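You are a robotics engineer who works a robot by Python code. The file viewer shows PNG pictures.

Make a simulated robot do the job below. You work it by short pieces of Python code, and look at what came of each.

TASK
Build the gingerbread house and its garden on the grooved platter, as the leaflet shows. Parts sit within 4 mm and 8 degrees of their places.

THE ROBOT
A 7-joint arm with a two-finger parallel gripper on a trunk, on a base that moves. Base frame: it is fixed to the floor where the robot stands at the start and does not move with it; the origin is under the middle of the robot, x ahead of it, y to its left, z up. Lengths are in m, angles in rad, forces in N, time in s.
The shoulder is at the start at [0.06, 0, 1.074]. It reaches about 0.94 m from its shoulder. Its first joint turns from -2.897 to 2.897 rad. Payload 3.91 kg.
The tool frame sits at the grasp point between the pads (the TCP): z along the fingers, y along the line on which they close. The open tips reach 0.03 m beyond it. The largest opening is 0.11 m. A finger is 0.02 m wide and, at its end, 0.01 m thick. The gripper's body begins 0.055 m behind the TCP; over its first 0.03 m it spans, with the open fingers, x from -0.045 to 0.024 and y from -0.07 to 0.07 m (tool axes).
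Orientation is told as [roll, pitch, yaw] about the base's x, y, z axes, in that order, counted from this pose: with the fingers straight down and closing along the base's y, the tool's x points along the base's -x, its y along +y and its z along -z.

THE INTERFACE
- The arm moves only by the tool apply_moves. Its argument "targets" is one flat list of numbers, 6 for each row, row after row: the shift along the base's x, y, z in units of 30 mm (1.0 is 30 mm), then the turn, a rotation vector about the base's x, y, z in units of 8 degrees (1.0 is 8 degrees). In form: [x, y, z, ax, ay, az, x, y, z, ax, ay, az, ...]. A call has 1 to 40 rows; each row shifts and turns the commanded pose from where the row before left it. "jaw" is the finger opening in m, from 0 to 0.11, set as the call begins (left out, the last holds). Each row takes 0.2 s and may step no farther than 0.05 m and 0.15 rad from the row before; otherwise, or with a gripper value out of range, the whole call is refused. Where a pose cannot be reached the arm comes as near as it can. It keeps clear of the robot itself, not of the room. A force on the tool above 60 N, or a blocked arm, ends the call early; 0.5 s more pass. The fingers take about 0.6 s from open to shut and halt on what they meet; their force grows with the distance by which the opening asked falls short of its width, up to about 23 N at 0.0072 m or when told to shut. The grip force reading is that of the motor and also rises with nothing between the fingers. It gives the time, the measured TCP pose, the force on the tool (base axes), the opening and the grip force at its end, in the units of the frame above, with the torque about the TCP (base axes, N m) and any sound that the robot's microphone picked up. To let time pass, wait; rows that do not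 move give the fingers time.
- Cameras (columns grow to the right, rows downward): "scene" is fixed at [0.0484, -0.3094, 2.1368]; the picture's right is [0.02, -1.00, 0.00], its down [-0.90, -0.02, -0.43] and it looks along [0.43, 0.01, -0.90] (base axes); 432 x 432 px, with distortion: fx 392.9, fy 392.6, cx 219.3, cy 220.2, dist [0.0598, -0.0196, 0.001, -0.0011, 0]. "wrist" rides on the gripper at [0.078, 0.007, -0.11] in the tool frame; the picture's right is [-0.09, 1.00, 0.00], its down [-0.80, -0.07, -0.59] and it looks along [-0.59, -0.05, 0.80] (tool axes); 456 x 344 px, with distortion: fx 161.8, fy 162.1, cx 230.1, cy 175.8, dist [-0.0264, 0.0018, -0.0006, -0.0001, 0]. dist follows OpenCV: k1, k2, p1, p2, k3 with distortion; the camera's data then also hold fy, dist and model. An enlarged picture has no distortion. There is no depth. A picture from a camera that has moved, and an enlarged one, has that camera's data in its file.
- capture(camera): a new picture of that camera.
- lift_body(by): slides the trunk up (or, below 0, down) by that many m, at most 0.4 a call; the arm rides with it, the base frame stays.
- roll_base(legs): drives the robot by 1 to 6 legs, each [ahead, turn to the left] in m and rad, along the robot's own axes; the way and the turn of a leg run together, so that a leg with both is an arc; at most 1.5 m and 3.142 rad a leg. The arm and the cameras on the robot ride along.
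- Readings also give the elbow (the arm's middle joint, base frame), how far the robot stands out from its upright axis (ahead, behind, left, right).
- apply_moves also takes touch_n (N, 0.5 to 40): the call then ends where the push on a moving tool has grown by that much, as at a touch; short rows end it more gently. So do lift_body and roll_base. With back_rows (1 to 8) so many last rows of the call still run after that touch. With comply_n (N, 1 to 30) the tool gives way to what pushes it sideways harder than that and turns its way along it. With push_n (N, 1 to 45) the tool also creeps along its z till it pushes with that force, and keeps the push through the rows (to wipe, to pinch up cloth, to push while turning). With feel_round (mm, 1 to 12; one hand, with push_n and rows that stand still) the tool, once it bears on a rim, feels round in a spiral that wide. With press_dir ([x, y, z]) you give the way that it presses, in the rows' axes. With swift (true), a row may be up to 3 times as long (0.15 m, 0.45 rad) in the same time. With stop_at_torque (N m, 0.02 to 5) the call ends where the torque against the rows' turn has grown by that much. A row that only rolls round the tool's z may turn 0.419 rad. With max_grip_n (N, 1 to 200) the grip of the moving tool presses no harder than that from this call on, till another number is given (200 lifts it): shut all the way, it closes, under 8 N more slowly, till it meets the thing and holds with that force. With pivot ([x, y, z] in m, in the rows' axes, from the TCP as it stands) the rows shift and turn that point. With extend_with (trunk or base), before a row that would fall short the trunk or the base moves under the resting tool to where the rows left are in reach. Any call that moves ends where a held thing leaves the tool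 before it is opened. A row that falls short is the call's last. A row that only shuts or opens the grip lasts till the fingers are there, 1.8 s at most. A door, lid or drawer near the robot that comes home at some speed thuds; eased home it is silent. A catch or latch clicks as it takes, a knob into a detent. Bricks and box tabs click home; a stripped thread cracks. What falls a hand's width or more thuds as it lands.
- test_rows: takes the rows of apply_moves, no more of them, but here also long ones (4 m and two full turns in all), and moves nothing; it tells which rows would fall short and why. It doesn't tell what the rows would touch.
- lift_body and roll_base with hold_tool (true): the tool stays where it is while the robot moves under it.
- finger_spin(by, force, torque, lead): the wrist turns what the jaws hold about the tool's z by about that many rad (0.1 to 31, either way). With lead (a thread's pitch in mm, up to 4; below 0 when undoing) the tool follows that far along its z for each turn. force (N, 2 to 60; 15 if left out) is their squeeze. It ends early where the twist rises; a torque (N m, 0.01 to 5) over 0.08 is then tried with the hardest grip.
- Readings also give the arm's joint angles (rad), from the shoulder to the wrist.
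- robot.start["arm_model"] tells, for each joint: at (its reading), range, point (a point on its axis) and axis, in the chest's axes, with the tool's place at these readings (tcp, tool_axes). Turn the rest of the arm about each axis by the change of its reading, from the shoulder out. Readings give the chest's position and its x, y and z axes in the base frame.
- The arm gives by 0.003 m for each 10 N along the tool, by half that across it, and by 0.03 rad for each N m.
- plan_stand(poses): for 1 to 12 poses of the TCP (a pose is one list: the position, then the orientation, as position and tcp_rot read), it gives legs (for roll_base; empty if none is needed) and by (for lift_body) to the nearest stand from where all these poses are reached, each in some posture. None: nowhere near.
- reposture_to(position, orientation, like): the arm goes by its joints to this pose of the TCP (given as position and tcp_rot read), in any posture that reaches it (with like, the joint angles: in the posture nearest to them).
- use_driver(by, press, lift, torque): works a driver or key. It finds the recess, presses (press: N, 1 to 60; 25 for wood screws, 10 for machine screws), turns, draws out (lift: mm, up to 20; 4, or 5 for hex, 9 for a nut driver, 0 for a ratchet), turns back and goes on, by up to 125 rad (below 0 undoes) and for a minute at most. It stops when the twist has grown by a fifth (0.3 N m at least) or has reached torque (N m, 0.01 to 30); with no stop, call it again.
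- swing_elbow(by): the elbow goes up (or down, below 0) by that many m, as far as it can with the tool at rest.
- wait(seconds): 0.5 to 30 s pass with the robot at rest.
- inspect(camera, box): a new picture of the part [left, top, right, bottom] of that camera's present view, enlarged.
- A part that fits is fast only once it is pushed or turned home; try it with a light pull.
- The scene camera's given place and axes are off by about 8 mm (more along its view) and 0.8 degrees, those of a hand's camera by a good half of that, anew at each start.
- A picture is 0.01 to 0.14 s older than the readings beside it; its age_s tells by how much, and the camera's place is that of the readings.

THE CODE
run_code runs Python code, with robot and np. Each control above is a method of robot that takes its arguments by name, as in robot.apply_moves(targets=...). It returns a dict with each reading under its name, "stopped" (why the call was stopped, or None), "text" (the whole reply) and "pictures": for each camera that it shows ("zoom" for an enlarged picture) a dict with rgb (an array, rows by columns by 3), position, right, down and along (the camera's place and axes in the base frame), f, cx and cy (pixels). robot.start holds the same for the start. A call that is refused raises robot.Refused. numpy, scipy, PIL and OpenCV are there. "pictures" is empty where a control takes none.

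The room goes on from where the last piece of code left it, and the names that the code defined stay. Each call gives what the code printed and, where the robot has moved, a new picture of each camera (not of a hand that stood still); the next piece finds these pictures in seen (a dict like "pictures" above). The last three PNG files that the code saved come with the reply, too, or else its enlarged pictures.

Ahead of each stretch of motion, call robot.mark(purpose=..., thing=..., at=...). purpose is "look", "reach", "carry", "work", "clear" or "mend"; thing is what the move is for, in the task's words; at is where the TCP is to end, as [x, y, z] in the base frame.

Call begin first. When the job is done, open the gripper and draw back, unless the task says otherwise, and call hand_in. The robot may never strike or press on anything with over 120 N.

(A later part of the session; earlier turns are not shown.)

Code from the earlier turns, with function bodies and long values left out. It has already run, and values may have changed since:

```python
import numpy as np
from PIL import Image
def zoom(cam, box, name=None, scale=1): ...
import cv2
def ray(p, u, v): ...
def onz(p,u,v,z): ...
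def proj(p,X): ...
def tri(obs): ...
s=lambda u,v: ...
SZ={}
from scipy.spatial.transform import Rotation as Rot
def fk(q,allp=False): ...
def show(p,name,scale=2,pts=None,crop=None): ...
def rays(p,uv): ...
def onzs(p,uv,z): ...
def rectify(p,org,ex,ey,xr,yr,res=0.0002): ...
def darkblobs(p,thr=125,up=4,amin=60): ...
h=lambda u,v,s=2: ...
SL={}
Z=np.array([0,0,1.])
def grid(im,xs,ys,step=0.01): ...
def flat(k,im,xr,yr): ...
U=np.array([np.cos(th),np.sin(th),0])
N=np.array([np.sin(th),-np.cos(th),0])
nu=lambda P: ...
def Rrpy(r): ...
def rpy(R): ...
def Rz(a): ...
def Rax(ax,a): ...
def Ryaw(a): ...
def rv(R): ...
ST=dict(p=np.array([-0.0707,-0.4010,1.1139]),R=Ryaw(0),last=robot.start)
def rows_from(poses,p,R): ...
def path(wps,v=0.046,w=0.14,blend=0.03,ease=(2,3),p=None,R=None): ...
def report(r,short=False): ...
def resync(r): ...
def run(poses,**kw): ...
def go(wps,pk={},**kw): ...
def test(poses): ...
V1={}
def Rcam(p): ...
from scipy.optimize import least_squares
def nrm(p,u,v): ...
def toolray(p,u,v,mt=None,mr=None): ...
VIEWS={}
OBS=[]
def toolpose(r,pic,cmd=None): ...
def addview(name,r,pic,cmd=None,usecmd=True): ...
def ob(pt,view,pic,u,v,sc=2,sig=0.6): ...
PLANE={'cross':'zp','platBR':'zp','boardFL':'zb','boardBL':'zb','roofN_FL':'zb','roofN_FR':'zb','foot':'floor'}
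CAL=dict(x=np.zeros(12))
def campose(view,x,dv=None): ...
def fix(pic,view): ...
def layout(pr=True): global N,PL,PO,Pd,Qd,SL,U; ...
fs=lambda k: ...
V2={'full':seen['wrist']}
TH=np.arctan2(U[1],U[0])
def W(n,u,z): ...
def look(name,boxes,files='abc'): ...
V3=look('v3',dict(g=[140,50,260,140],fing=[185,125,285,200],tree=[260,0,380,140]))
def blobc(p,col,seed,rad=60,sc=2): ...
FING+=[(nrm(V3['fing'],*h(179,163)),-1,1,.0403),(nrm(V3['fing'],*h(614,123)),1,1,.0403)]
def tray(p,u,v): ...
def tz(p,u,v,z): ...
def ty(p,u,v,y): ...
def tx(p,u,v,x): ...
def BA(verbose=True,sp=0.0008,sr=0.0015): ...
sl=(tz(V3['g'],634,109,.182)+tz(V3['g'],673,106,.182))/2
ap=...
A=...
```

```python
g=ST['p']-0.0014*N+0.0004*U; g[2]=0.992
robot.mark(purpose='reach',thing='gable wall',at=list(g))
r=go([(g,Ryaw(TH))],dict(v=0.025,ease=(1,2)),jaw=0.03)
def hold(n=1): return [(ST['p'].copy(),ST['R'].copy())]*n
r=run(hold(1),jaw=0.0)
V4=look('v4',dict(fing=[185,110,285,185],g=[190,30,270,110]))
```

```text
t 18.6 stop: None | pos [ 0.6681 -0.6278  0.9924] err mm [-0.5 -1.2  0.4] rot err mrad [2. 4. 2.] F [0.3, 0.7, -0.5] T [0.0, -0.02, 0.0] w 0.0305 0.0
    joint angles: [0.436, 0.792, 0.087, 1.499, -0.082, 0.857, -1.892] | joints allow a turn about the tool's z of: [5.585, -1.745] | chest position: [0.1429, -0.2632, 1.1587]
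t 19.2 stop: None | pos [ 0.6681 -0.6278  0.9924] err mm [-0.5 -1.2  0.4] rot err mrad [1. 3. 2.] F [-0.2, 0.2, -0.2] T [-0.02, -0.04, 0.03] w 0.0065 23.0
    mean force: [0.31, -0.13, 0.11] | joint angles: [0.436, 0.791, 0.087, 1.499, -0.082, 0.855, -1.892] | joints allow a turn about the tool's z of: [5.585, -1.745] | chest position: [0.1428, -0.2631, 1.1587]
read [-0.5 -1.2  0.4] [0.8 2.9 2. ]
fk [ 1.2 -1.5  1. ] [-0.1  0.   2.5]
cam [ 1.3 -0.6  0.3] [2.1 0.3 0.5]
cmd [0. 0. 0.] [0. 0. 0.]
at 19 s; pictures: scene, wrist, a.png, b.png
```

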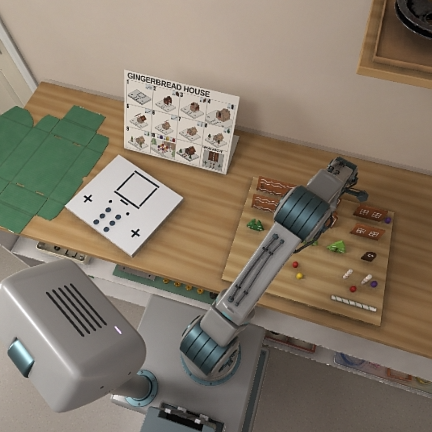

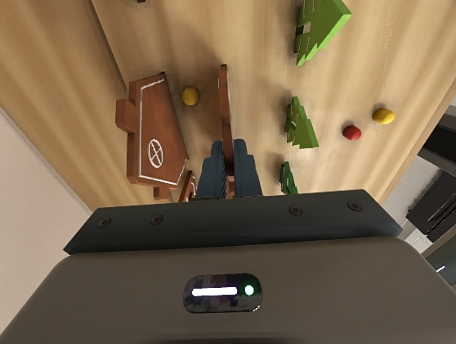

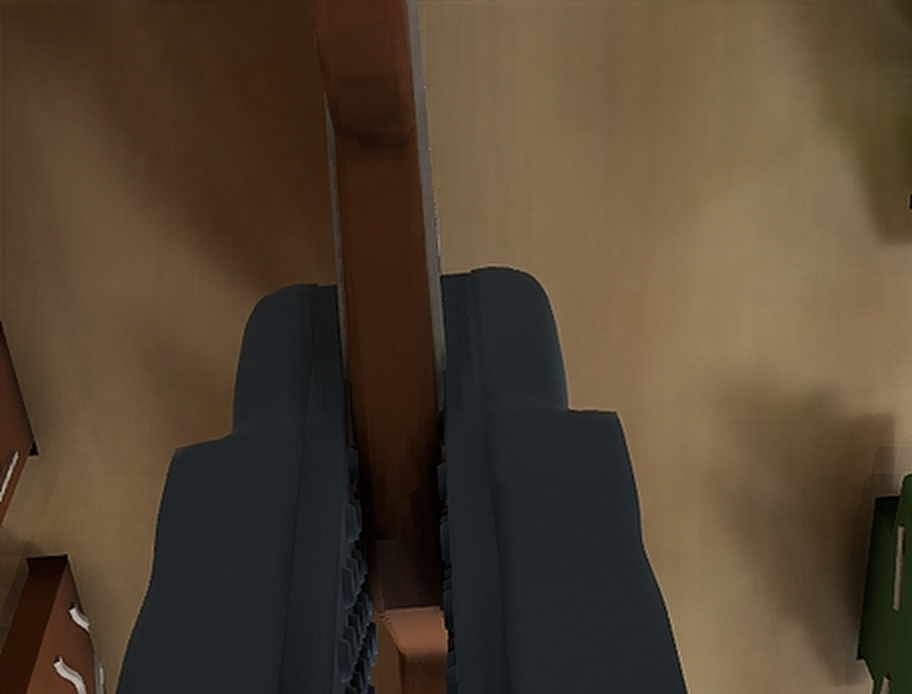

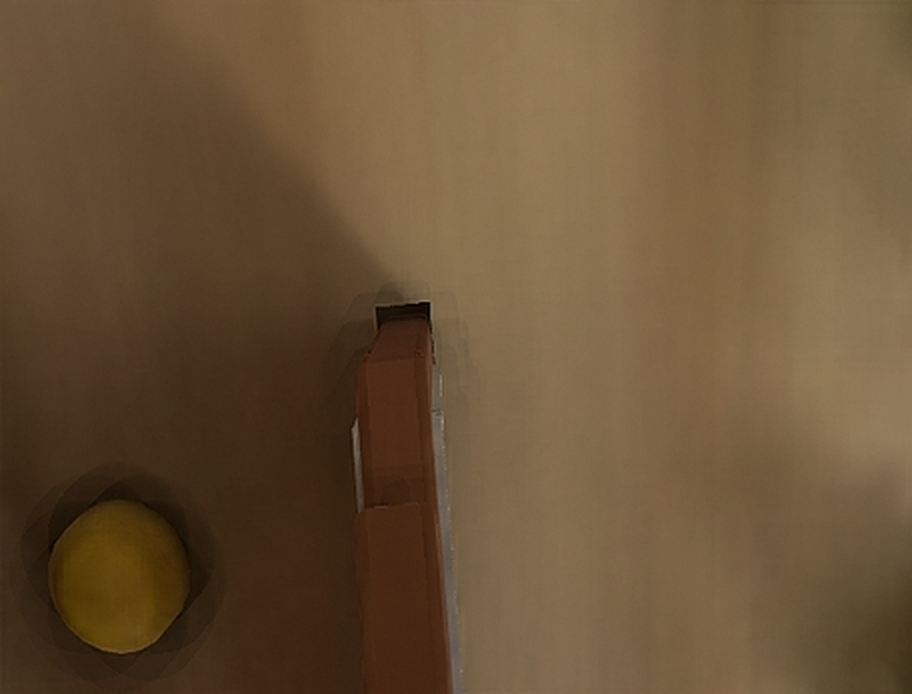

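```python
ob('gabN_FR','v4',V4['g'],430,302); ob('gabN_BR','v4',V4['g'],376,306); ob('gabN_BR','v3',V3['g'],634,109); PLANE['gabN_BR']='zb'
print('slot in tool',tz(V4['g'],376,306,0.992-CAL['zb']),tz(V4['g'],430,302,0.992-CAL['zb']))
TP=np.arctan2(Qd[1],Qd[0]); print(np.degrees(TP))
def PW(p,q,z): 
    X=PO+p*Pd+q*Qd; X=X.copy(); X[2]=z; return X
def upz(z,p=None):
    X=(ST['p'] if p is None else p).copy(); X[2]=z; return X
def lift_rows(z,steps=(0.004,0.008,0.012)):
    out=[]; p=ST['p'].copy()
    for s_ in steps:
        p=p+Z*s_; out.append((p.copy(),ST['R'].copy()))
    return out
tgt=PW(0.055,0,1.04)
robot.mark(purpose='carry',thing='gable wall',at=list(PW(0.055,0,1.0)))
l=lift_rows(0)
ps=l+path([(W(0.80,-0.425,1.135),Ryaw(TH)),(W(0.78,-0.15,1.135),Ryaw(TH-0.15)),(upz(1.085,tgt),Ryaw(TP)),(tgt,Ryaw(TP))],p=l[-1][0],R=l[-1][1],ease=(1,4),blend=0.03)
print(len(ps)); test(ps)
r=run(ps)
V5=look('v5',dict(g=[190,35,270,95],wide=[190,10,400,170],wide2=[290,60,440,200]))
```

```text
slot in tool [ 0.0617 -0.0041  0.1254] [0.0614 0.0034 0.1254]
55.13342718515227
23
every row is in reach
t 24.2 stop: None | pos [ 0.8283 -0.0086  1.041 ] err mm [0.6 0.3 1. ] rot err mrad [5. 4. 2.] F [0.0, -0.4, -0.4] T [0.0, 0.02, 0.01] w 0.0065 22.9
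    joint angles: [-0.602, 1.012, 0.147, 0.911, -0.126, 1.227, -0.503] | joints allow a turn about the tool's z of: [3.84, -2.793] | chest position: [0.1428, -0.2629, 1.159]
read [0.6 0.3 1. ] [5.1 3.8 1.7]
fk [ 1.1 -0.6  0.8] [4.7 3.5 2.3]
cam [2.2 0.8 0.9] [5.8 2.6 2.4]
cmd [0. 0. 0.] [0. 0. 0.]
at 24 s; pictures: scene, wrist, a.png, b.png, c.png
```

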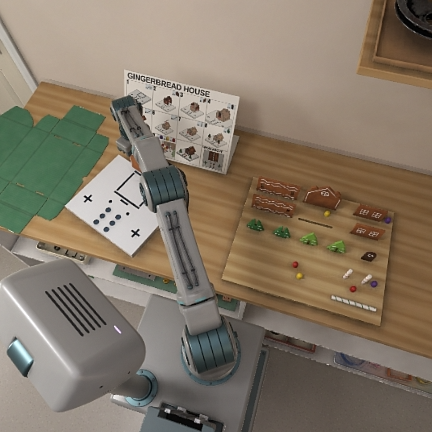

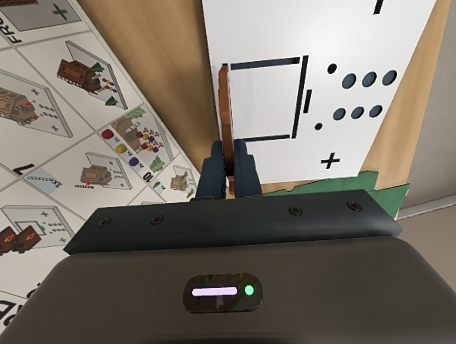

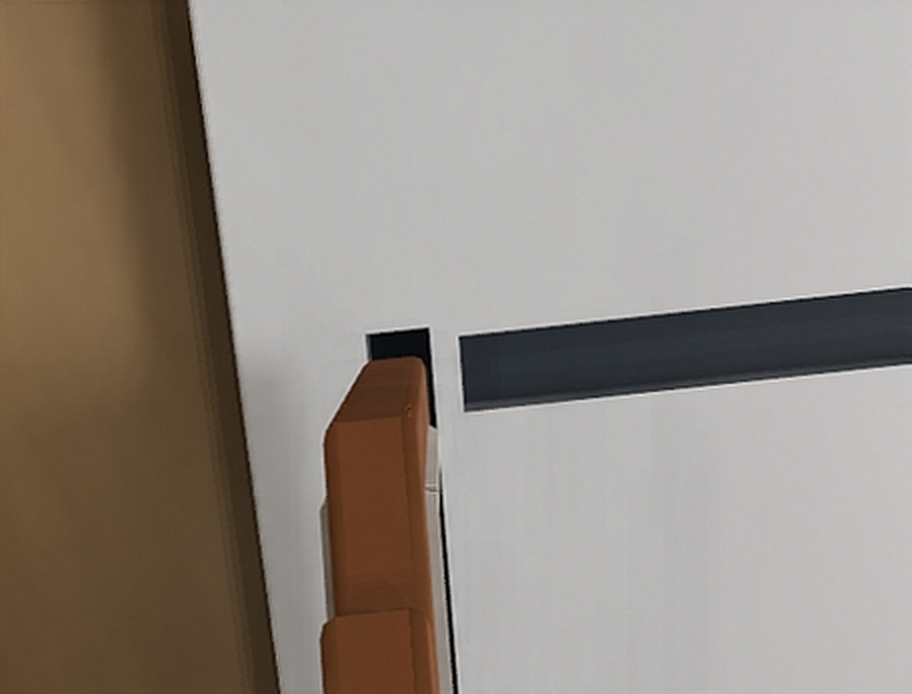

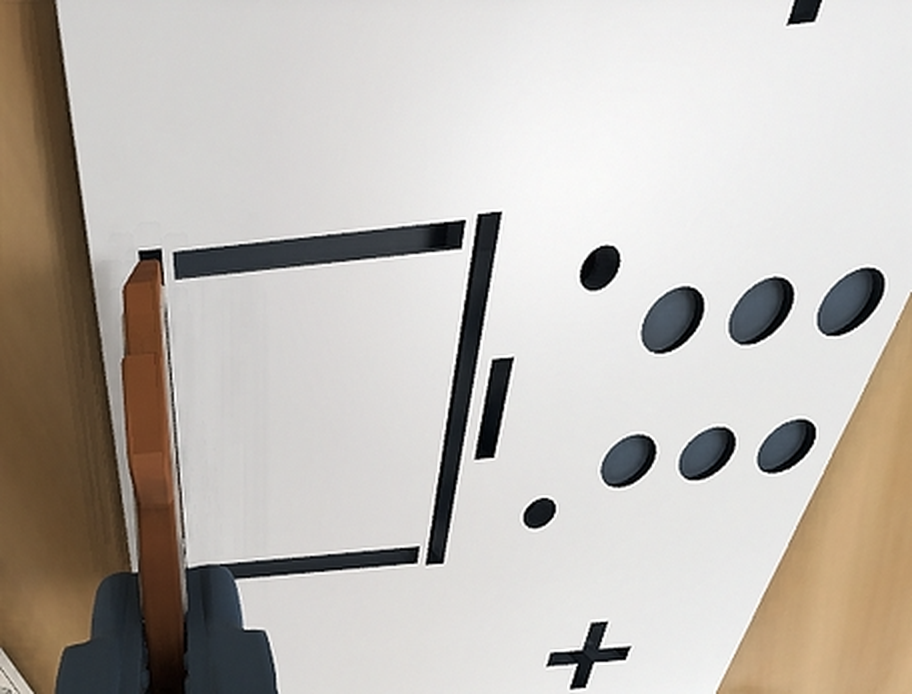

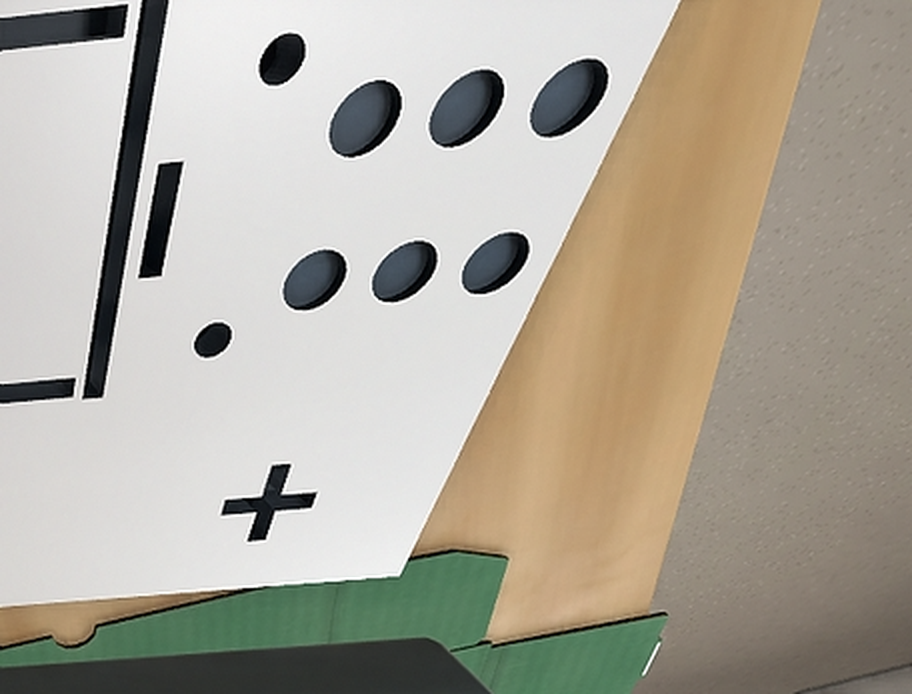

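```python
PM={'gR':(55,0),'gF':(-55,0),'wL':(0,55.5),'wR':(0,-55.5),'door':(-68,0),'pL':(-95,42),'pR':(-95,-42),'tL':(-135,115),'tR':(-135,-115)}
for i,p_ in enumerate([-125,-155,-185]): PM['dL%d'%i]=(p_,24); PM['dR%d'%i]=(p_,-24)
AREA={'g':940,'w':740,'do':270,'p':127,'t':515,'d':318}
def platobs(pic,view,thr=None,sig=0.35,only=None):
    q=fix(pic,view); im=pic['rgb'][...,0]
    if thr is None: thr=(np.percentile(im,85)+30)/2
    for c in darkblobs(pic,thr,amin=40):
        P=onzs(q,c,CAL['zp']); M=cv2.moments(((P[:,:2]-PO[:2])*1000).astype(np.float32))
        if M['m00']<50: continue
        C=np.r_[PO[:2]+np.array([M['m10'],M['m01']])/M['m00']/1000,CAL['zp']]; pq=np.array([(C-PO)@Pd,(C-PO)@Qd])*1000
        k=min(PM,key=lambda k:np.linalg.norm(pq-PM[k])); A=AREA['do' if k=='door' else k[0]]
        if np.linalg.norm(pq-PM[k])<5 and abs(M['m00']/A-1)<0.1 and (only is None or k in only) and not any(o[0]=='P'+k and o[1]==view for o in OBS):
            uv=proj(q,C)[0]; ob('P'+k,view,pic,*uv,sc=1,sig=sig); PLANE['P'+k]='zp'; print(view,k,np.round(pq,1),round(M['m00']),end='; ')
    print()
platobs(SZ['house'],'s',125); platobs(SZ['garden'],'s',125)
platobs(V5['wide'],'v5',130); platobs(V5['wide2'],'v5',130); platobs(V1['plat'],'v1',130)
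BA(False); layout()
```

```text
s dR1 [-155.   -23.8] 317; s dR0 [-125.   -23.8] 317; s pR [-95.  -41.9] 126; s dL0 [-125.    24.3] 318; s pL [-95.   42.2] 126; s door [-68.    0.1] 263; s gF [-55.    0.1] 912; s wR [  0.  -55.5] 719; s wL [ 0.2 55.6] 718; s gR [55.  -0.1] 913; 
s tR [-135.  -114.9] 503; s dR2 [-185.   -23.7] 317; s dL2 [-185.    24.4] 317; s dL1 [-155.    24.4] 317; s tL [-135.   115.4] 499; 
v5 tL [-134.6  115.4] 479; v5 pL [-94.7  42.3] 123; v5 dL0 [-124.8   24.3] 312; v5 dL1 [-154.8   24.4] 310; v5 dL2 [-184.8   24.4] 312; v5 door [-67.7   0.3] 259; v5 dR0 [-124.8  -23.7] 313; v5 dR1 [-154.8  -23.7] 313; v5 dR2 [-184.8  -23.6] 313; v5 pR [-94.8 -41.7] 124; v5 wR [  0.4 -55.3] 712; v5 gF [-54.7   0.2] 897; 

v1 tR [-134.9 -115.1] 492; 
cost 19.0 n 102 scene [ 0.1 -3.2  5.5 11.1 -6.2 -6.8] wrist [-0.8  1.8 11.1 -8.5  4.7  7.6] sd [0.3 0.9 1.3 1.8 1.5 1.2] zp zb [0.8754 0.8666] [0.0018 0.0018] fing [-0.35 -0.11  0.92]
finger res [-0.5  0.6  0.3 -0.6 -0.3 -0.1  0.1  0.6  0.1 -0.5  0.1  0.1]
v0 [-0.1  0.1  0.   0.4  0.2  0.2]
v1 [ 0.  -0.2 -0.3  0.2  0.1 -0.6]
v2 [ 0.4  0.3  0.6  0.2 -0.5  0.9]
v3 [-0.  -0.2 -0.3 -0.1 -0.3 -0.1]
v4 [-0.4 -0.  -0.  -0.   0.2 -0.1]
v5 [-0.   0.   0.   0.2 -0.1 -0.2]
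board heading 74.88735122278258
roofF [ 0.8809 -0.2721  0.8666] 0.1515
roofN [ 0.806  -0.2721  0.8666] 0.1519
gabF [ 0.8812 -0.4318  0.8666] 0.1225
gabN [ 0.8061 -0.4315  0.8666] 0.1224
D1 [ 0.721  -0.2321  0.8666] 0.0388
L1 [ 0.7209 -0.4217  0.8666] 0.0387
L2 [ 0.7206 -0.517   0.8666] 0.0383
wallF [ 0.8808 -0.6015  0.8666] 0.0966
wallN [ 0.8058 -0.6017  0.8666] 0.0965
door [ 0.721  -0.6217  0.8666] 0.0366
PO [0.783  0.0228 0.8754] [0.7499 0.2261 0.8754] P heading -34.87267325843316
house [-155.1  -23.9] [20.1 20.2] [0.5959 0.2561 0.8754]
house [-125.   -23.9] [19.9 20.3] [0.6242 0.2459 0.8754]
house [-95.  -41.9] [12.6 12.8] [0.6463 0.2188 0.8754]
house [-125.1   24.2] [20.1 20.3] [0.6404 0.2911 0.8754]
house [-95.1  42.2] [12.7 12.8] [0.6747 0.2979 0.8754]
house [-68.    0.1] [ 7.7 35.1] [0.686  0.2492 0.8754]
house [-55.   0.] [  7.8 121.1] [0.6982 0.2447 0.8754]
house [  0.  -55.5] [ 7.9 95.2] [0.7312 0.1738 0.8754]
house [ 0.2 55.6] [ 7.8 95.2] [0.7689 0.2784 0.8754]
house [55. -0.] [  7.8 121.2] [0.8017 0.2075 0.8754]
garden [-135.1 -115. ] [31.2 31.4] [0.584  0.1636 0.8754]
garden [-185.1  -23.8] [20.  20.2] [0.5677 0.2663 0.8754]
garden [-155.1  -23.8] [20.  20.2] [0.5959 0.2561 0.8754]
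garden [-185.1   24.3] [20.1 20.2] [0.584  0.3115 0.8754]
garden [-125.   -23.8] [20.1 20.1] [0.6242 0.2459 0.8754]
garden [-155.1   24.3] [20.  20.3] [0.6122 0.3014 0.8754]
garden [-95.1 -41.9] [12.6 12.7] [0.6463 0.2188 0.8754]
garden [-125.    24.2] [20.1 20.3] [0.6405 0.2912 0.8754]
garden [-95.1  42.2] [12.8 12.8] [0.6748 0.298  0.8754]
garden [-68.    0.2] [ 7.8 35.2] [0.686  0.2493 0.8754]
garden [-135.1  115.4] [31.1 31.2] [0.6618 0.3804 0.8754]
garden [-55.    0.1] [  7.8 121.2] [0.6982 0.2448 0.8754]
at 24 s; pictures: none, as the robot has not moved
```

```python
def vpose(view):
    V=VIEWS[view]; dv=CAL['dv'].get(view,np.zeros(6)); return V['p']+dv[:3], Rot.from_rotvec(dv[3:]).as_matrix()@V['R']
p5,R5=vpose('v5'); print(p5-ST['p'],rv(R5@ST['R'].T))
for v in ['v3','v4']:
    p_,R_=vpose(v); print(v,p_-VIEWS[v]['all']['cmd'][0],rv(R_@VIEWS[v]['all']['cmd'][1].T))
zt=p5[2]-CAL['zp']
print('groove end',tz(V5['g'],367,334,zt),tz(V5['g'],429,328,zt))
for q in [-.0607,.0607]: print('model',R5.T@(PW(0.055,q,CAL['zp'])-p5))
for z in [.135,.14]: print('gable bottom',tz(V5['g'],372,361,z),tz(V5['g'],421,356,z))
print('eave',tz(V5['g'],325,428,.05),tz(V5['g'],424,418,.05))
print('in rack',tz(V4['g'],383,322,.1254),tz(V4['g'],428,318,.1254),'slot',tz(V4['g'],376,306,.1254),tz(V4['g'],430,302,.1254))
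def crop(p,box,name,sc=6,off=2):
    x0,y0,x1,y1=[int(b/off) for b in box]; im=p['rgb'][y0:y1,x0:x1]; im=cv2.resize(im,None,fx=sc,fy=sc,interpolation=cv2.INTER_CUBIC)
    im=(255*(im/255.)**0.7).astype(np.uint8); Image.fromarray(im).save(name)
crop(V5['g'],(280,280,520,520),'a.png',8)
```

```text
[0.0013 0.0001 0.0009] [0.0054 0.0032 0.002 ]
v3 [ 0.0009 -0.0009  0.0002] [0.0014 0.0018 0.0022]
v4 [ 0.0003 -0.0011  0.0006] [0.0009 0.0012 0.0016]
groove end [ 0.0614 -0.0036  0.1656] [0.0613 0.004  0.1656]
model [ 0.0616 -0.0001  0.1654]
model [-0.0598 -0.0004  0.1657]
gable bottom [ 0.0598 -0.0023  0.135 ] [0.0598 0.0031 0.135 ]
gable bottom [ 0.0596 -0.0024  0.14  ] [0.0596 0.003  0.14  ]
eave [ 0.0596 -0.0031  0.05  ] [0.0596 0.004  0.05  ]
in rack [ 0.0597 -0.0034  0.1254] [0.0596 0.0029 0.1254] slot [ 0.0616 -0.0041  0.1254] [0.0613 0.0034 0.1254]
at 24 s; pictures: a.png
```

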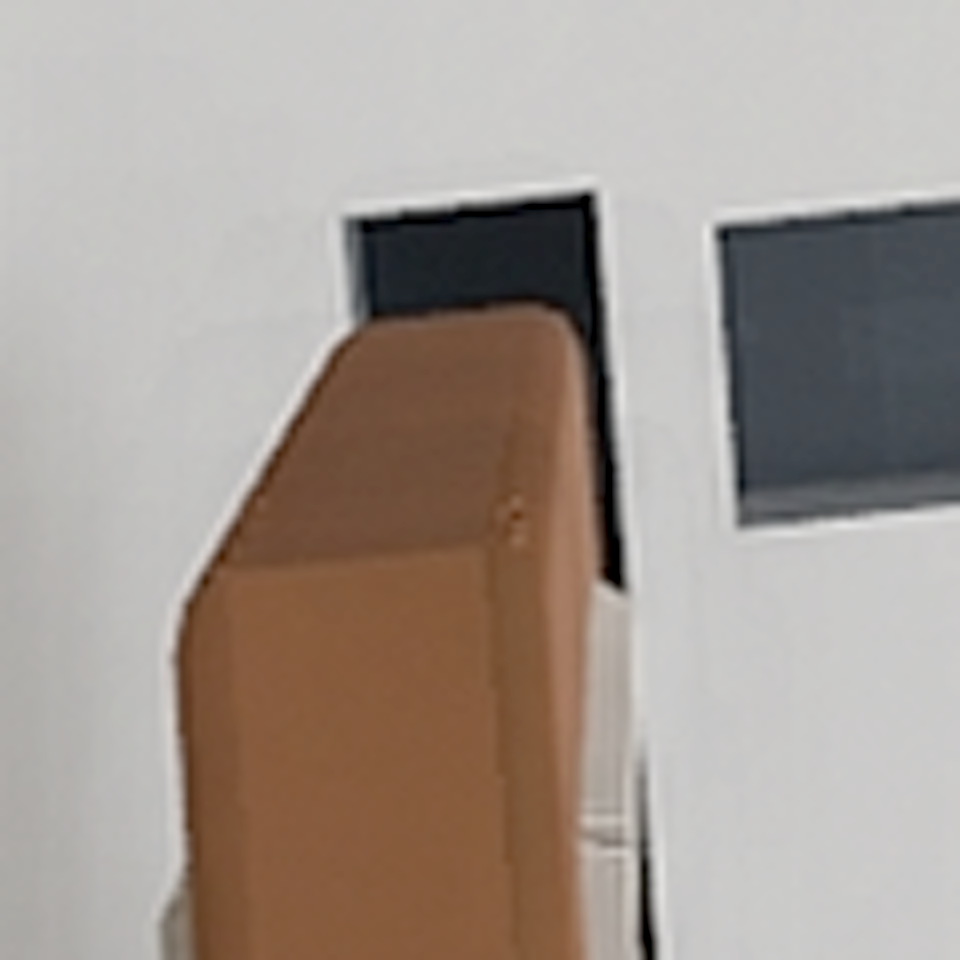

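```python
def down_rows(p_xy,z_fast,z_end,step=0.002,R=None,fast=0.005):
    R=ST['R'] if R is None else R; p0=ST['p']; out=[]
    n=max(1,int(np.ceil((p0[2]-z_fast)/fast-1e-6)))
    for i in range(1,n+1):
        a=min(1,i/max(1,n*0.5)); P=p0+(p_xy-p0)*a; P[2]=p0[2]+(z_fast-p0[2])*i/n; out.append((P,R))
    m=max(1,int(round((z_fast-z_end)/step)))
    for i in range(1,m+1): out.append((upz(z_fast+(z_end-z_fast)*i/m,p_xy),R))
    return out
b=p5+R5@np.array([-0.0003,0.0001,0.138]); d=PW(0.055,0,0)-b; d[2]=0; print('corr',d,d@Pd,d@Qd)
xy=ST['p']+d
r=run(down_rows(xy,1.018,0.996),touch_n=4)
print(r['text'])
```

```text
corr [-0.0005 -0.001   0.    ] 0.00017727707931226193 -0.0011064425827572411
t 26.8 stop: stopped in row 11: the force on the tool changed by as much as was asked; the commanded pose now lies on the row's line, as far along as the tool got | pos [ 0.8285 -0.0114  1.0127] err mm [ 1.3 -1.5 16.7] rot err mrad [5. 6. 2.] F [-0.2, 0.3, 0.7] T [0.03, -0.01, 0.01] w 0.0065 22.9
    joint angles: [-0.599, 1.038, 0.145, 0.942, -0.129, 1.171, -0.503] | joints allow a turn about the tool's z of: [3.84, -2.793] | chest position: [0.1428, -0.2629, 1.159] | stopped in row 11: the force on the tool changed by as much as was asked; the commanded pose now lies on the row's line, as far along as the tool got
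time_s: 26.8
position: [0.8285, -0.0114, 1.0127]
tcp_rot: [0.008, -0.001, 0.964]
contact_force: [-0.2, 0.3, 0.7]
wrist_torque: [0.03, -0.01, 0.01]
width: 0.0065
finger_force: 22.9
joint angles: [-0.599, 1.038, 0.145, 0.942, -0.129, 1.171, -0.503]
elbow: [0.5238, -0.1607, 1.3214]
joints allow a turn about the tool's z of: [3.84, -2.793]
trunk travel left (down, up): [-0.604, 0.006]
robot x, y, heading: [0.1387, -0.263, -0.262]
stands out: [0.658, 0.258, 0.475, 0.258]
chest position: [0.1428, -0.2629, 1.159]
chest axes: [[0.966, -0.2586, 0.0], [0.2586, 0.966, -0.0002], [0.0001, 0.0002, 1.0]]
stopped in row 11: the force on the tool changed by as much as was asked; the commanded pose now lies on the row's line, as far along as the tool got
at 27 s; pictures: scene, wrist
```

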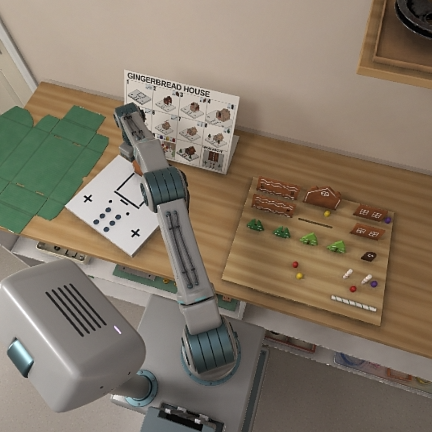

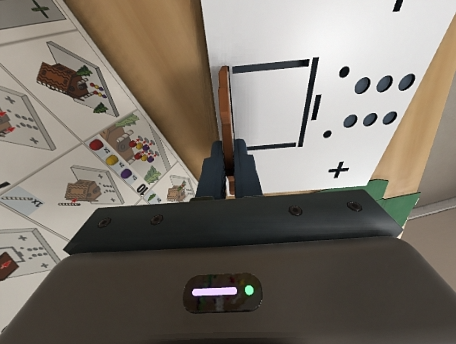

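```python
ST['p']=upz(1.0122,xy); ST['R']=Ryaw(TP)
def run(poses,**kw):
    r=None
    for i in range(0,len(poses),40):
        ch=poses[i:i+40]; prev=(ST['p'].copy(),ST['R'].copy())
        bias=np.array(ST['last']['position'])-ST['p']
        r=robot.apply_moves(targets=rows_from(ch,ST['p'],ST['R']),**kw)
        ST['p'],ST['R']=ch[-1][0].copy(),ch[-1][1].copy()
        if r['stopped']:
            pm=np.array(r['position'])-bias; L=[prev]+ch; best=None
            for (a,Ra),(b,Rb) in zip(L[:-1],L[1:]):
                t=np.clip((pm-a)@(b-a)/max((b-a)@(b-a),1e-12),0,1); X=a+t*(b-a); e=np.linalg.norm(X-pm)
                if best is None or e<best[0]: best=(e,X,Rot.from_rotvec(t*rv(Rb@Ra.T)).as_matrix()@Ra)
            ST['p'],ST['R']=best[1],best[2]
            report(r,True); break
        report(r)
    return r
V6=look('v6',dict(g=[190,35,270,95],wide=[190,10,420,185]))
platobs(V6['wide'],'v6',130); BA(False)
p6,R6=vpose('v6'); print(p6-ST['p'],rv(R6@ST['R'].T))
for q in [-.0607,.0607]: print('model',R6.T@(PW(0.055,q,CAL['zp'])-p6))
crop(V6['g'],(280,280,520,520),'c.png',8)
```

```text
read [ 1.3 -1.5  0.5] [5.4 6.  1.7]
fk [ 1.1 -1.4  0.4] [4.5 4.2 2.8]
cam [ 2.2 -1.3  0.5] [6.1 2.7 3.6]
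cmd [0. 0. 0.] [0. 0. 0.]
v6 tL [-135.8  115.2] 495; v6 pL [-95.6  41.9] 127; v6 dL0 [-125.7   23.9] 321; v6 dL1 [-155.9   23.9] 320; v6 dL2 [-186.    23.9] 320; v6 door [-68.6  -0.2] 268; v6 dR0 [-125.8  -24.3] 321; v6 dR1 [-155.9  -24.2] 320; v6 dR2 [-186.   -24.2] 320; v6 pR [-95.7 -42.3] 127; v6 wR [  0.  -55.8] 735; v6 gF [-55.5   0. ] 927; 
cost 20.3 n 114 scene [-0.2 -2.8  5.7 11.5 -6.  -6.8] wrist [-0.8  1.8 11.  -8.8  4.5  7.6] sd [0.2 0.9 1.3 1.7 1.4 1.2] zp zb [0.8758 0.8668] [0.0017 0.0018] fing [-0.34 -0.12  0.93]
finger res [-0.4  0.6  0.4 -0.6 -0.3 -0.1  0.1  0.6  0.1 -0.5  0.1  0.1]
v0 [-0.1  0.1  0.   0.4  0.2  0.2]
v1 [ 0.  -0.2 -0.2  0.2  0.1 -0.5]
v2 [ 0.4  0.3  0.6  0.2 -0.5  1. ]
v3 [-0.  -0.2 -0.2 -0.1 -0.3 -0.1]
v4 [-0.3 -0.  -0.  -0.   0.1 -0.1]
v5 [-0.2 -0.1  0.3  0.1  0.2  0.2]
v6 [ 0.1  0.  -0.4  0.  -0.3 -0.7]
[ 0.0016 -0.0014  0.0001] [0.0054 0.004  0.002 ]
model [0.0593 0.0013 0.1364]
model [-0.0621  0.0011  0.1367]
at 27 s; pictures: a.png, b.png, c.png
```

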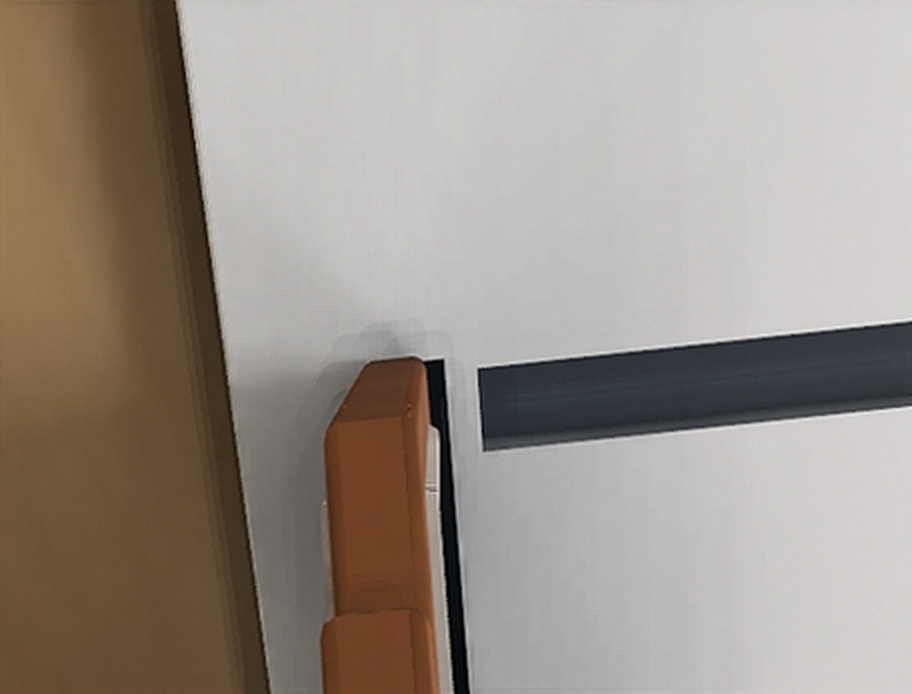

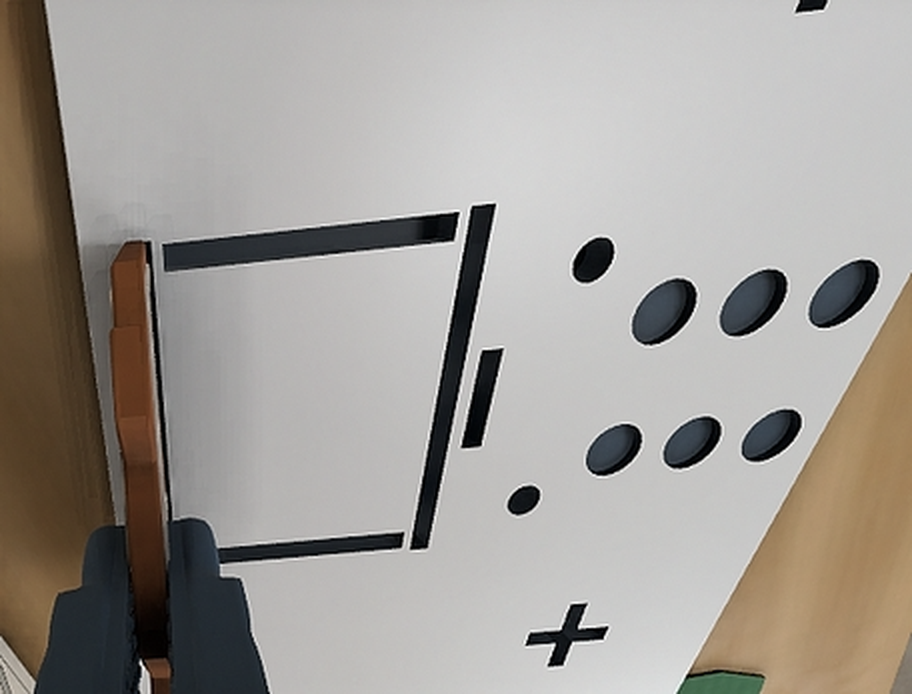

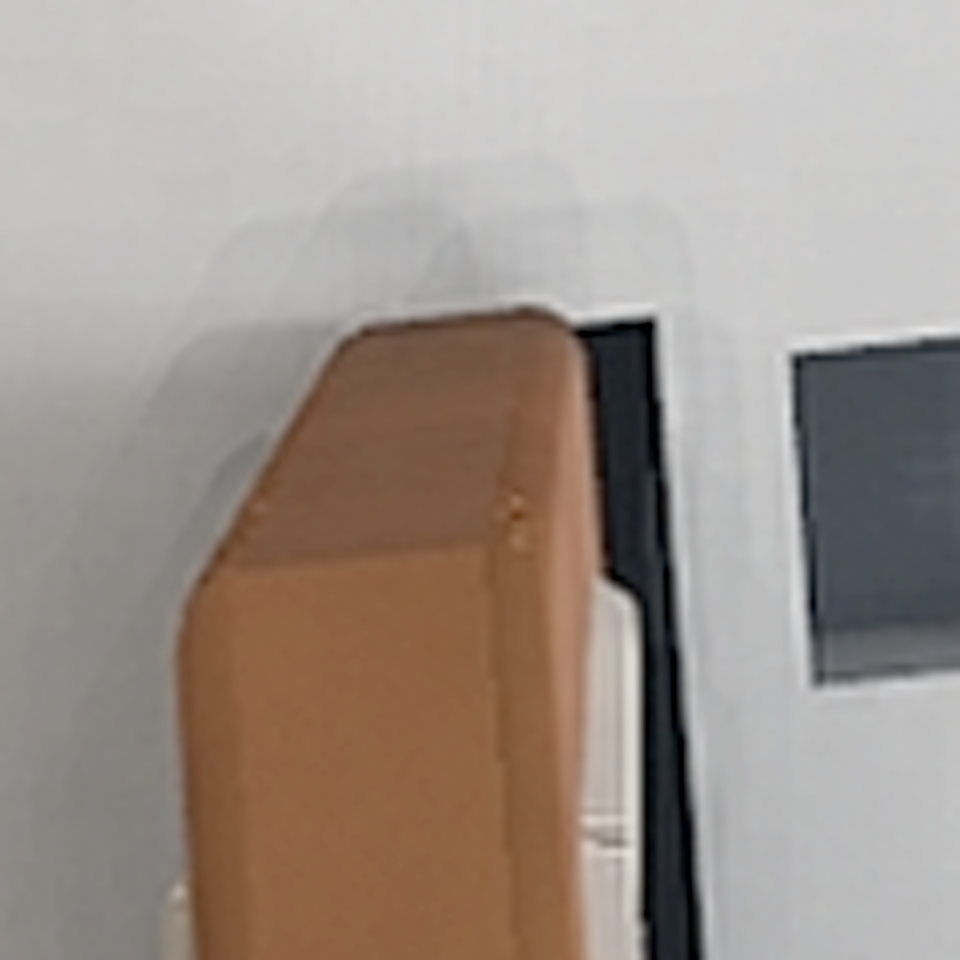

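```python
c=tz(V6['g'],443,360,.1364); print(c, tz(V6['g'],466,690,.1364))
dt=np.array([c[0]-0.0604,c[1]-0.004,0]); d=R6@dt; d[2]=0; print(dt,d)
xy=ST['p']+d
robot.mark(purpose='mend',thing='gable wall',at=list(upz(1.001,xy)))
R=ST['R']
ps=[(upz(1.0137,ST['p']+d*0.5),R),(upz(1.0137,xy),R)]+[(upz(z,xy),R) for z in np.arange(1.012,0.9955,-0.002)]
r=run(ps,touch_n=4)
V7=look('v7',dict(g=[190,35,270,95]))
```

```text
[0.0591 0.0054 0.1364] [0.0263 0.005  0.1364]
[-0.0013  0.0014  0.    ] [-0.0004  0.0019  0.    ]
t 29.4 stop: None | pos [ 0.8275 -0.0085  0.9948] err mm [ 0.8 -0.5 -1.2] rot err mrad [3. 1. 2.] F [-1.2, 0.0, 1.0] T [-0.01, 0.02, 0.0] w 0.0065 22.6
    joint angles: [-0.604, 1.058, 0.143, 0.949, -0.133, 1.143, -0.496] | joints allow a turn about the tool's z of: [3.84, -2.793] | chest position: [0.1428, -0.2629, 1.1591]
read [ 0.8 -0.5 -1.2] [2.8 0.5 1.7]
fk [ 1.  -0.8  0.6] [2.7 2.2 2.2]
cam [ 1.8 -0.3  0.2] [3.5 3.  0.4]
cmd [0. 0. 0.] [0. 0. 0.]
at 29 s; pictures: scene, wrist, a.png
```

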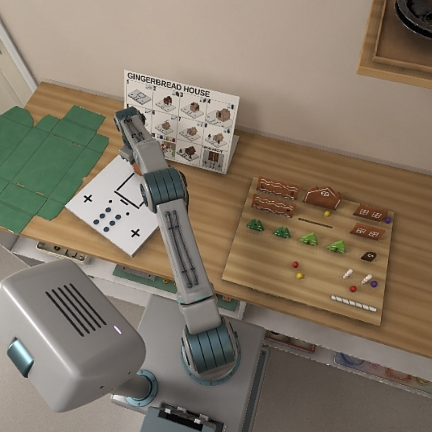

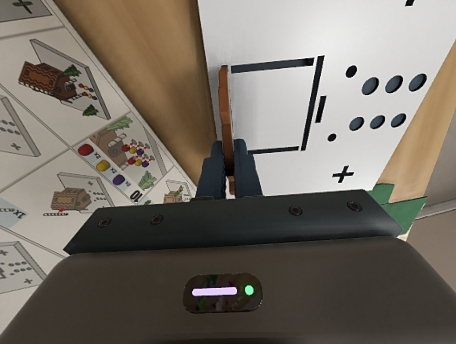

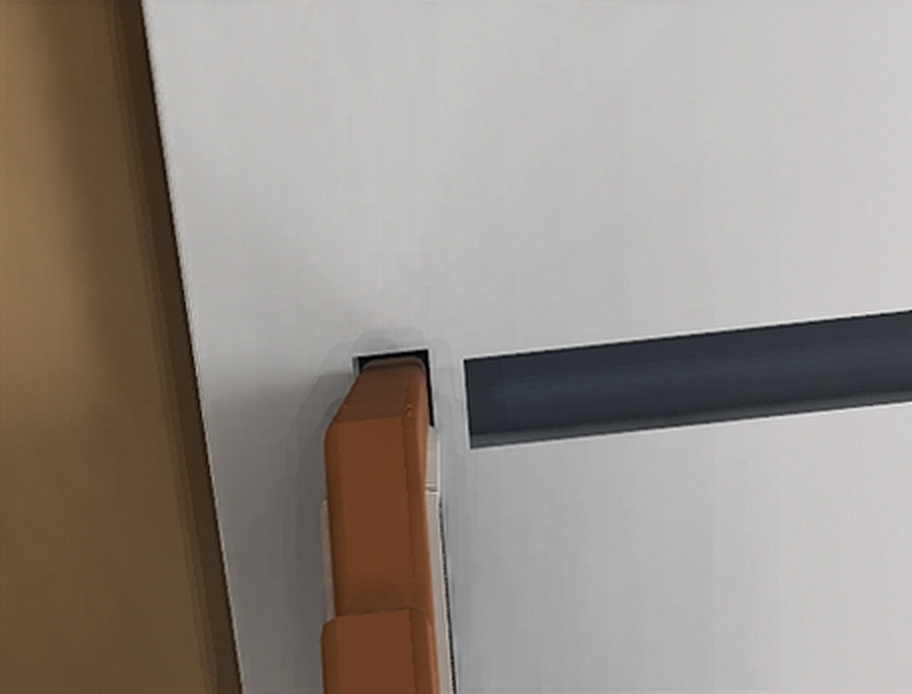

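```python
robot.mark(purpose='carry',thing='gable wall',at=list(upz(0.992)))
ps=[(upz(z),ST['R']) for z in np.arange(0.9945,0.984,-0.0015)]
r=run(ps,touch_n=4); print(ST['p'])
```

```text
t 30.6 stop: stopped in row 4: the force on the tool changed by as much as was asked; the commanded pose now lies on the row's line, as far along as the tool got | pos [ 0.8274 -0.0083  0.9948] err mm [ 0.7 -0.3 -1.2] rot err mrad [3. 1. 2.] F [-0.5, -0.1, 0.8] T [0.02, 0.03, 0.0] w 0.0065 23.0
[ 0.8267 -0.008   0.996 ]
at 31 s; pictures: scene, wrist
```

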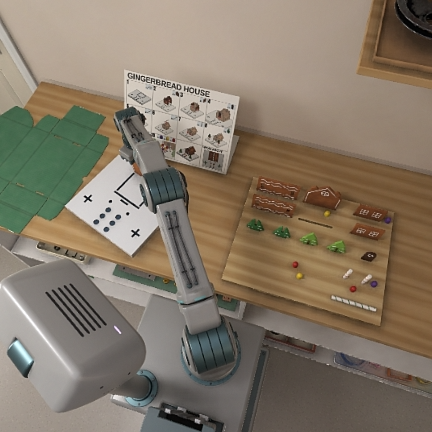

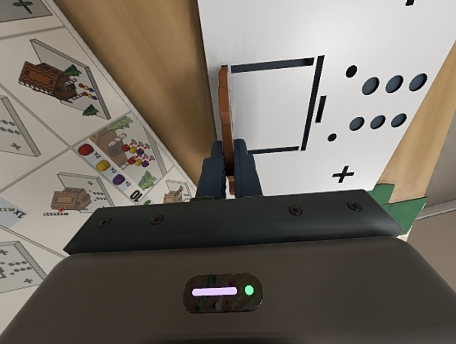

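```python
def release(thing,jaw,zclear):
    robot.mark(purpose='clear',thing=thing,at=list(upz(zclear)))
    return run(hold(1),jaw=jaw)
release('gable wall',0.032,1.06)
g=W(0.8842,-0.4313,0.992)
robot.mark(purpose='reach',thing='gable wall',at=list(g))
ps=path([(upz(1.075),Ryaw(TP)),(W(0.82,-0.12,1.085),Ryaw(TH-0.15)),(upz(1.075,g),Ryaw(TH)),(g,Ryaw(TH))],ease=(2,4),blend=0.025)
print(len(ps)); test(ps)
r=run(ps)
V8=look('v8',dict(g=[190,35,270,95],fing=[185,110,285,185]))
```

```text
t 31.2 stop: None | pos [ 0.8274 -0.008   0.9945] err mm [ 0.7  0.  -1.5] rot err mrad [2. 1. 2.] F [0.2, 0.1, 1.1] T [-0.03, -0.02, 0.0] w 0.0324 0.0
    mean force: [0.41, -0.22, 0.14] | joint angles: [-0.604, 1.058, 0.143, 0.949, -0.133, 1.141, -0.496] | joints allow a turn about the tool's z of: [3.84, -2.793] | chest position: [0.1429, -0.2629, 1.159]
21
every row is in reach
t 36.3 stop: None | pos [ 0.7401 -0.6487  0.9917] err mm [-1.1 -1.8 -0.3] rot err mrad [ 3. -4. -5.] F [-0.5, 0.0, -0.2] T [-0.02, 0.0, 0.04] w 0.0324 0.1
    joint angles: [0.438, 0.976, 0.187, 1.141, -0.176, 1.038, -1.806] | joints allow a turn about the tool's z of: [5.411, -1.396] | chest position: [0.1428, -0.2631, 1.1591]
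read [-1.1 -1.8 -0.3] [ 3.1 -3.9 -5. ]
fk [-0.7 -2.2 -0.7] [ 1.7 -3.1 -5.1]
cam [ 0.4 -1.1 -0.8] [ 3.5 -2.  -3.9]
cmd [0. 0. 0.] [0. 0. 0.]
at 36 s; pictures: scene, wrist, a.png, b.png
```

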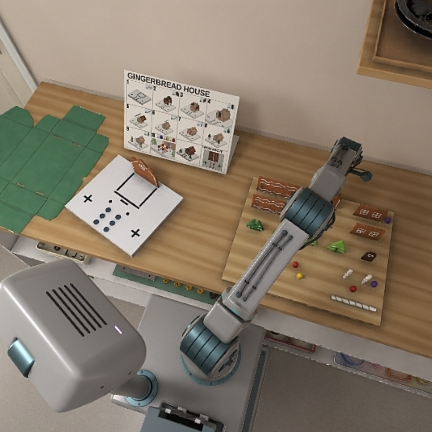

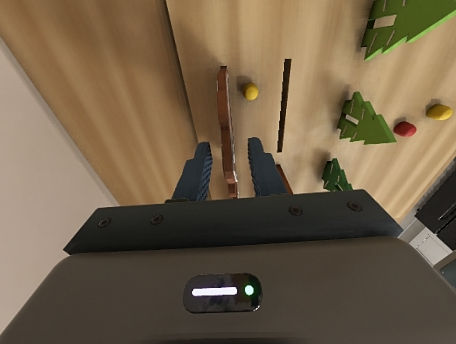

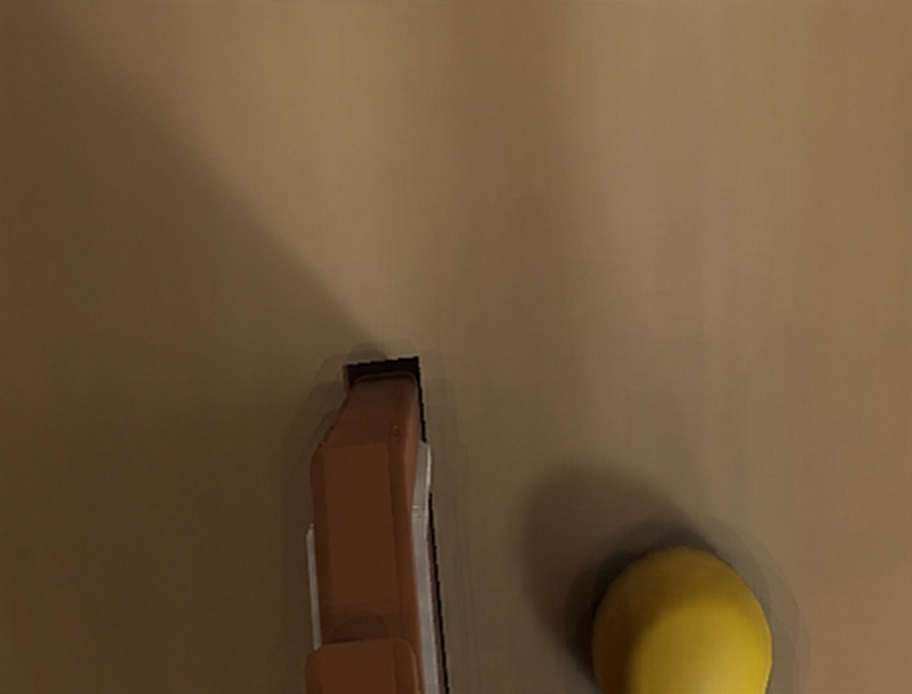

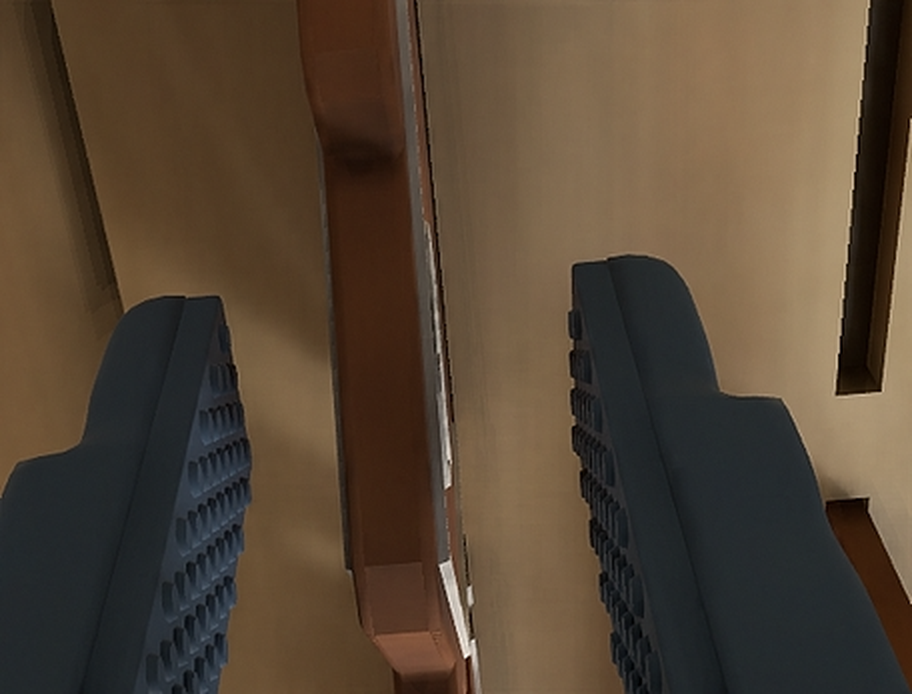

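```python
r=run(hold(1),jaw=0.0)
V9=look('v9',dict(g=[190,35,270,95]),files='a')
ob('gabF_FR','v8',V8['g'],419,356); ob('gabF_BR','v8',V8['g'],345,365); ob('gabF_BR','v3',V3['g'],248,152); PLANE['gabF_BR']='zb'
ob('gabN_FL','v8',V8['fing'],881,391)
print('slot',tz(V8['g'],345,365,.1248),tz(V8['g'],419,356,.1248),'gable end',tz(V8['g'],355,379,.1248),tz(V8['g'],414,374,.1248))
xe=tz(V8['g'],385,376,.1248)[0]
tgt=PW(-0.055,0,1.017)+Qd*(xe-0.06)-np.array([0.0013,0.0,0])
robot.mark(purpose='carry',thing='gable wall',at=list(upz(0.996,tgt)))
l=lift_rows(0)
ps=l+path([(W(0.86,-0.425,1.13),Ryaw(TH)),(W(0.74,-0.14,1.125),Ryaw(TH-0.15)),(upz(1.07,tgt)-Qd*0.01,Ryaw(TP)),(tgt,Ryaw(TP))],p=l[-1][0],R=l[-1][1],ease=(1,4),blend=0.03)
print(len(ps)); test(ps)
r=run(ps)
V10=look('v10',dict(g=[190,35,270,95],wide=[100,10,340,190]),files='bc')
```

```text
t 36.8 stop: None | pos [ 0.7402 -0.6488  0.9917] err mm [-1.  -1.9 -0.3] rot err mrad [ 4. -2. -4.] F [-0.3, -0.3, 0.5] T [0.01, -0.01, 0.04] w 0.0066 23.3
    mean force: [-0.08, -0.5, -0.14] | joint angles: [0.438, 0.976, 0.187, 1.141, -0.176, 1.038, -1.806] | joints allow a turn about the tool's z of: [5.411, -1.396] | chest position: [0.1428, -0.2631, 1.1591]
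read [-1.  -1.9 -0.3] [ 3.6 -2.  -4. ]
fk [-0.7 -2.2 -0.8] [ 1.7 -3.  -5.1]
cam [ 0.5 -1.2 -0.8] [ 3.3 -2.5 -3.8]
cmd [0. 0. 0.] [0. 0. 0.]
slot [ 0.0602 -0.0048  0.1248] [0.0602 0.003  0.1248] gable end [ 0.0589 -0.0039  0.1248] [0.0587 0.0023 0.1248]
25
every row is in reach
t 42.4 stop: None | pos [0.7368 0.0533 1.0155] err mm [ 0.9  0.1 -1.5] rot err mrad [ 2. -2. -0.] F [-0.2, -0.5, -1.1] T [0.02, -0.02, 0.0] w 0.0066 23.4
    joint angles: [-0.679, 0.878, 0.239, 1.271, -0.216, 1.016, -0.276] | joints allow a turn about the tool's z of: [3.84, -3.142] | chest position: [0.1421, -0.2628, 1.1591]
read [ 0.9  0.1 -1.5] [ 2.5 -1.7 -0.3]
fk [-0.1 -0.6 -1.1] [ 0.4 -0.9  0.3]
cam [ 1.8 -0.3 -0.1] [ 0.2 -2.2  0.4]
cmd [0. 0. 0.] [0. 0. 0.]
at 42 s; pictures: scene, wrist, a.png, b.png, c.png
```

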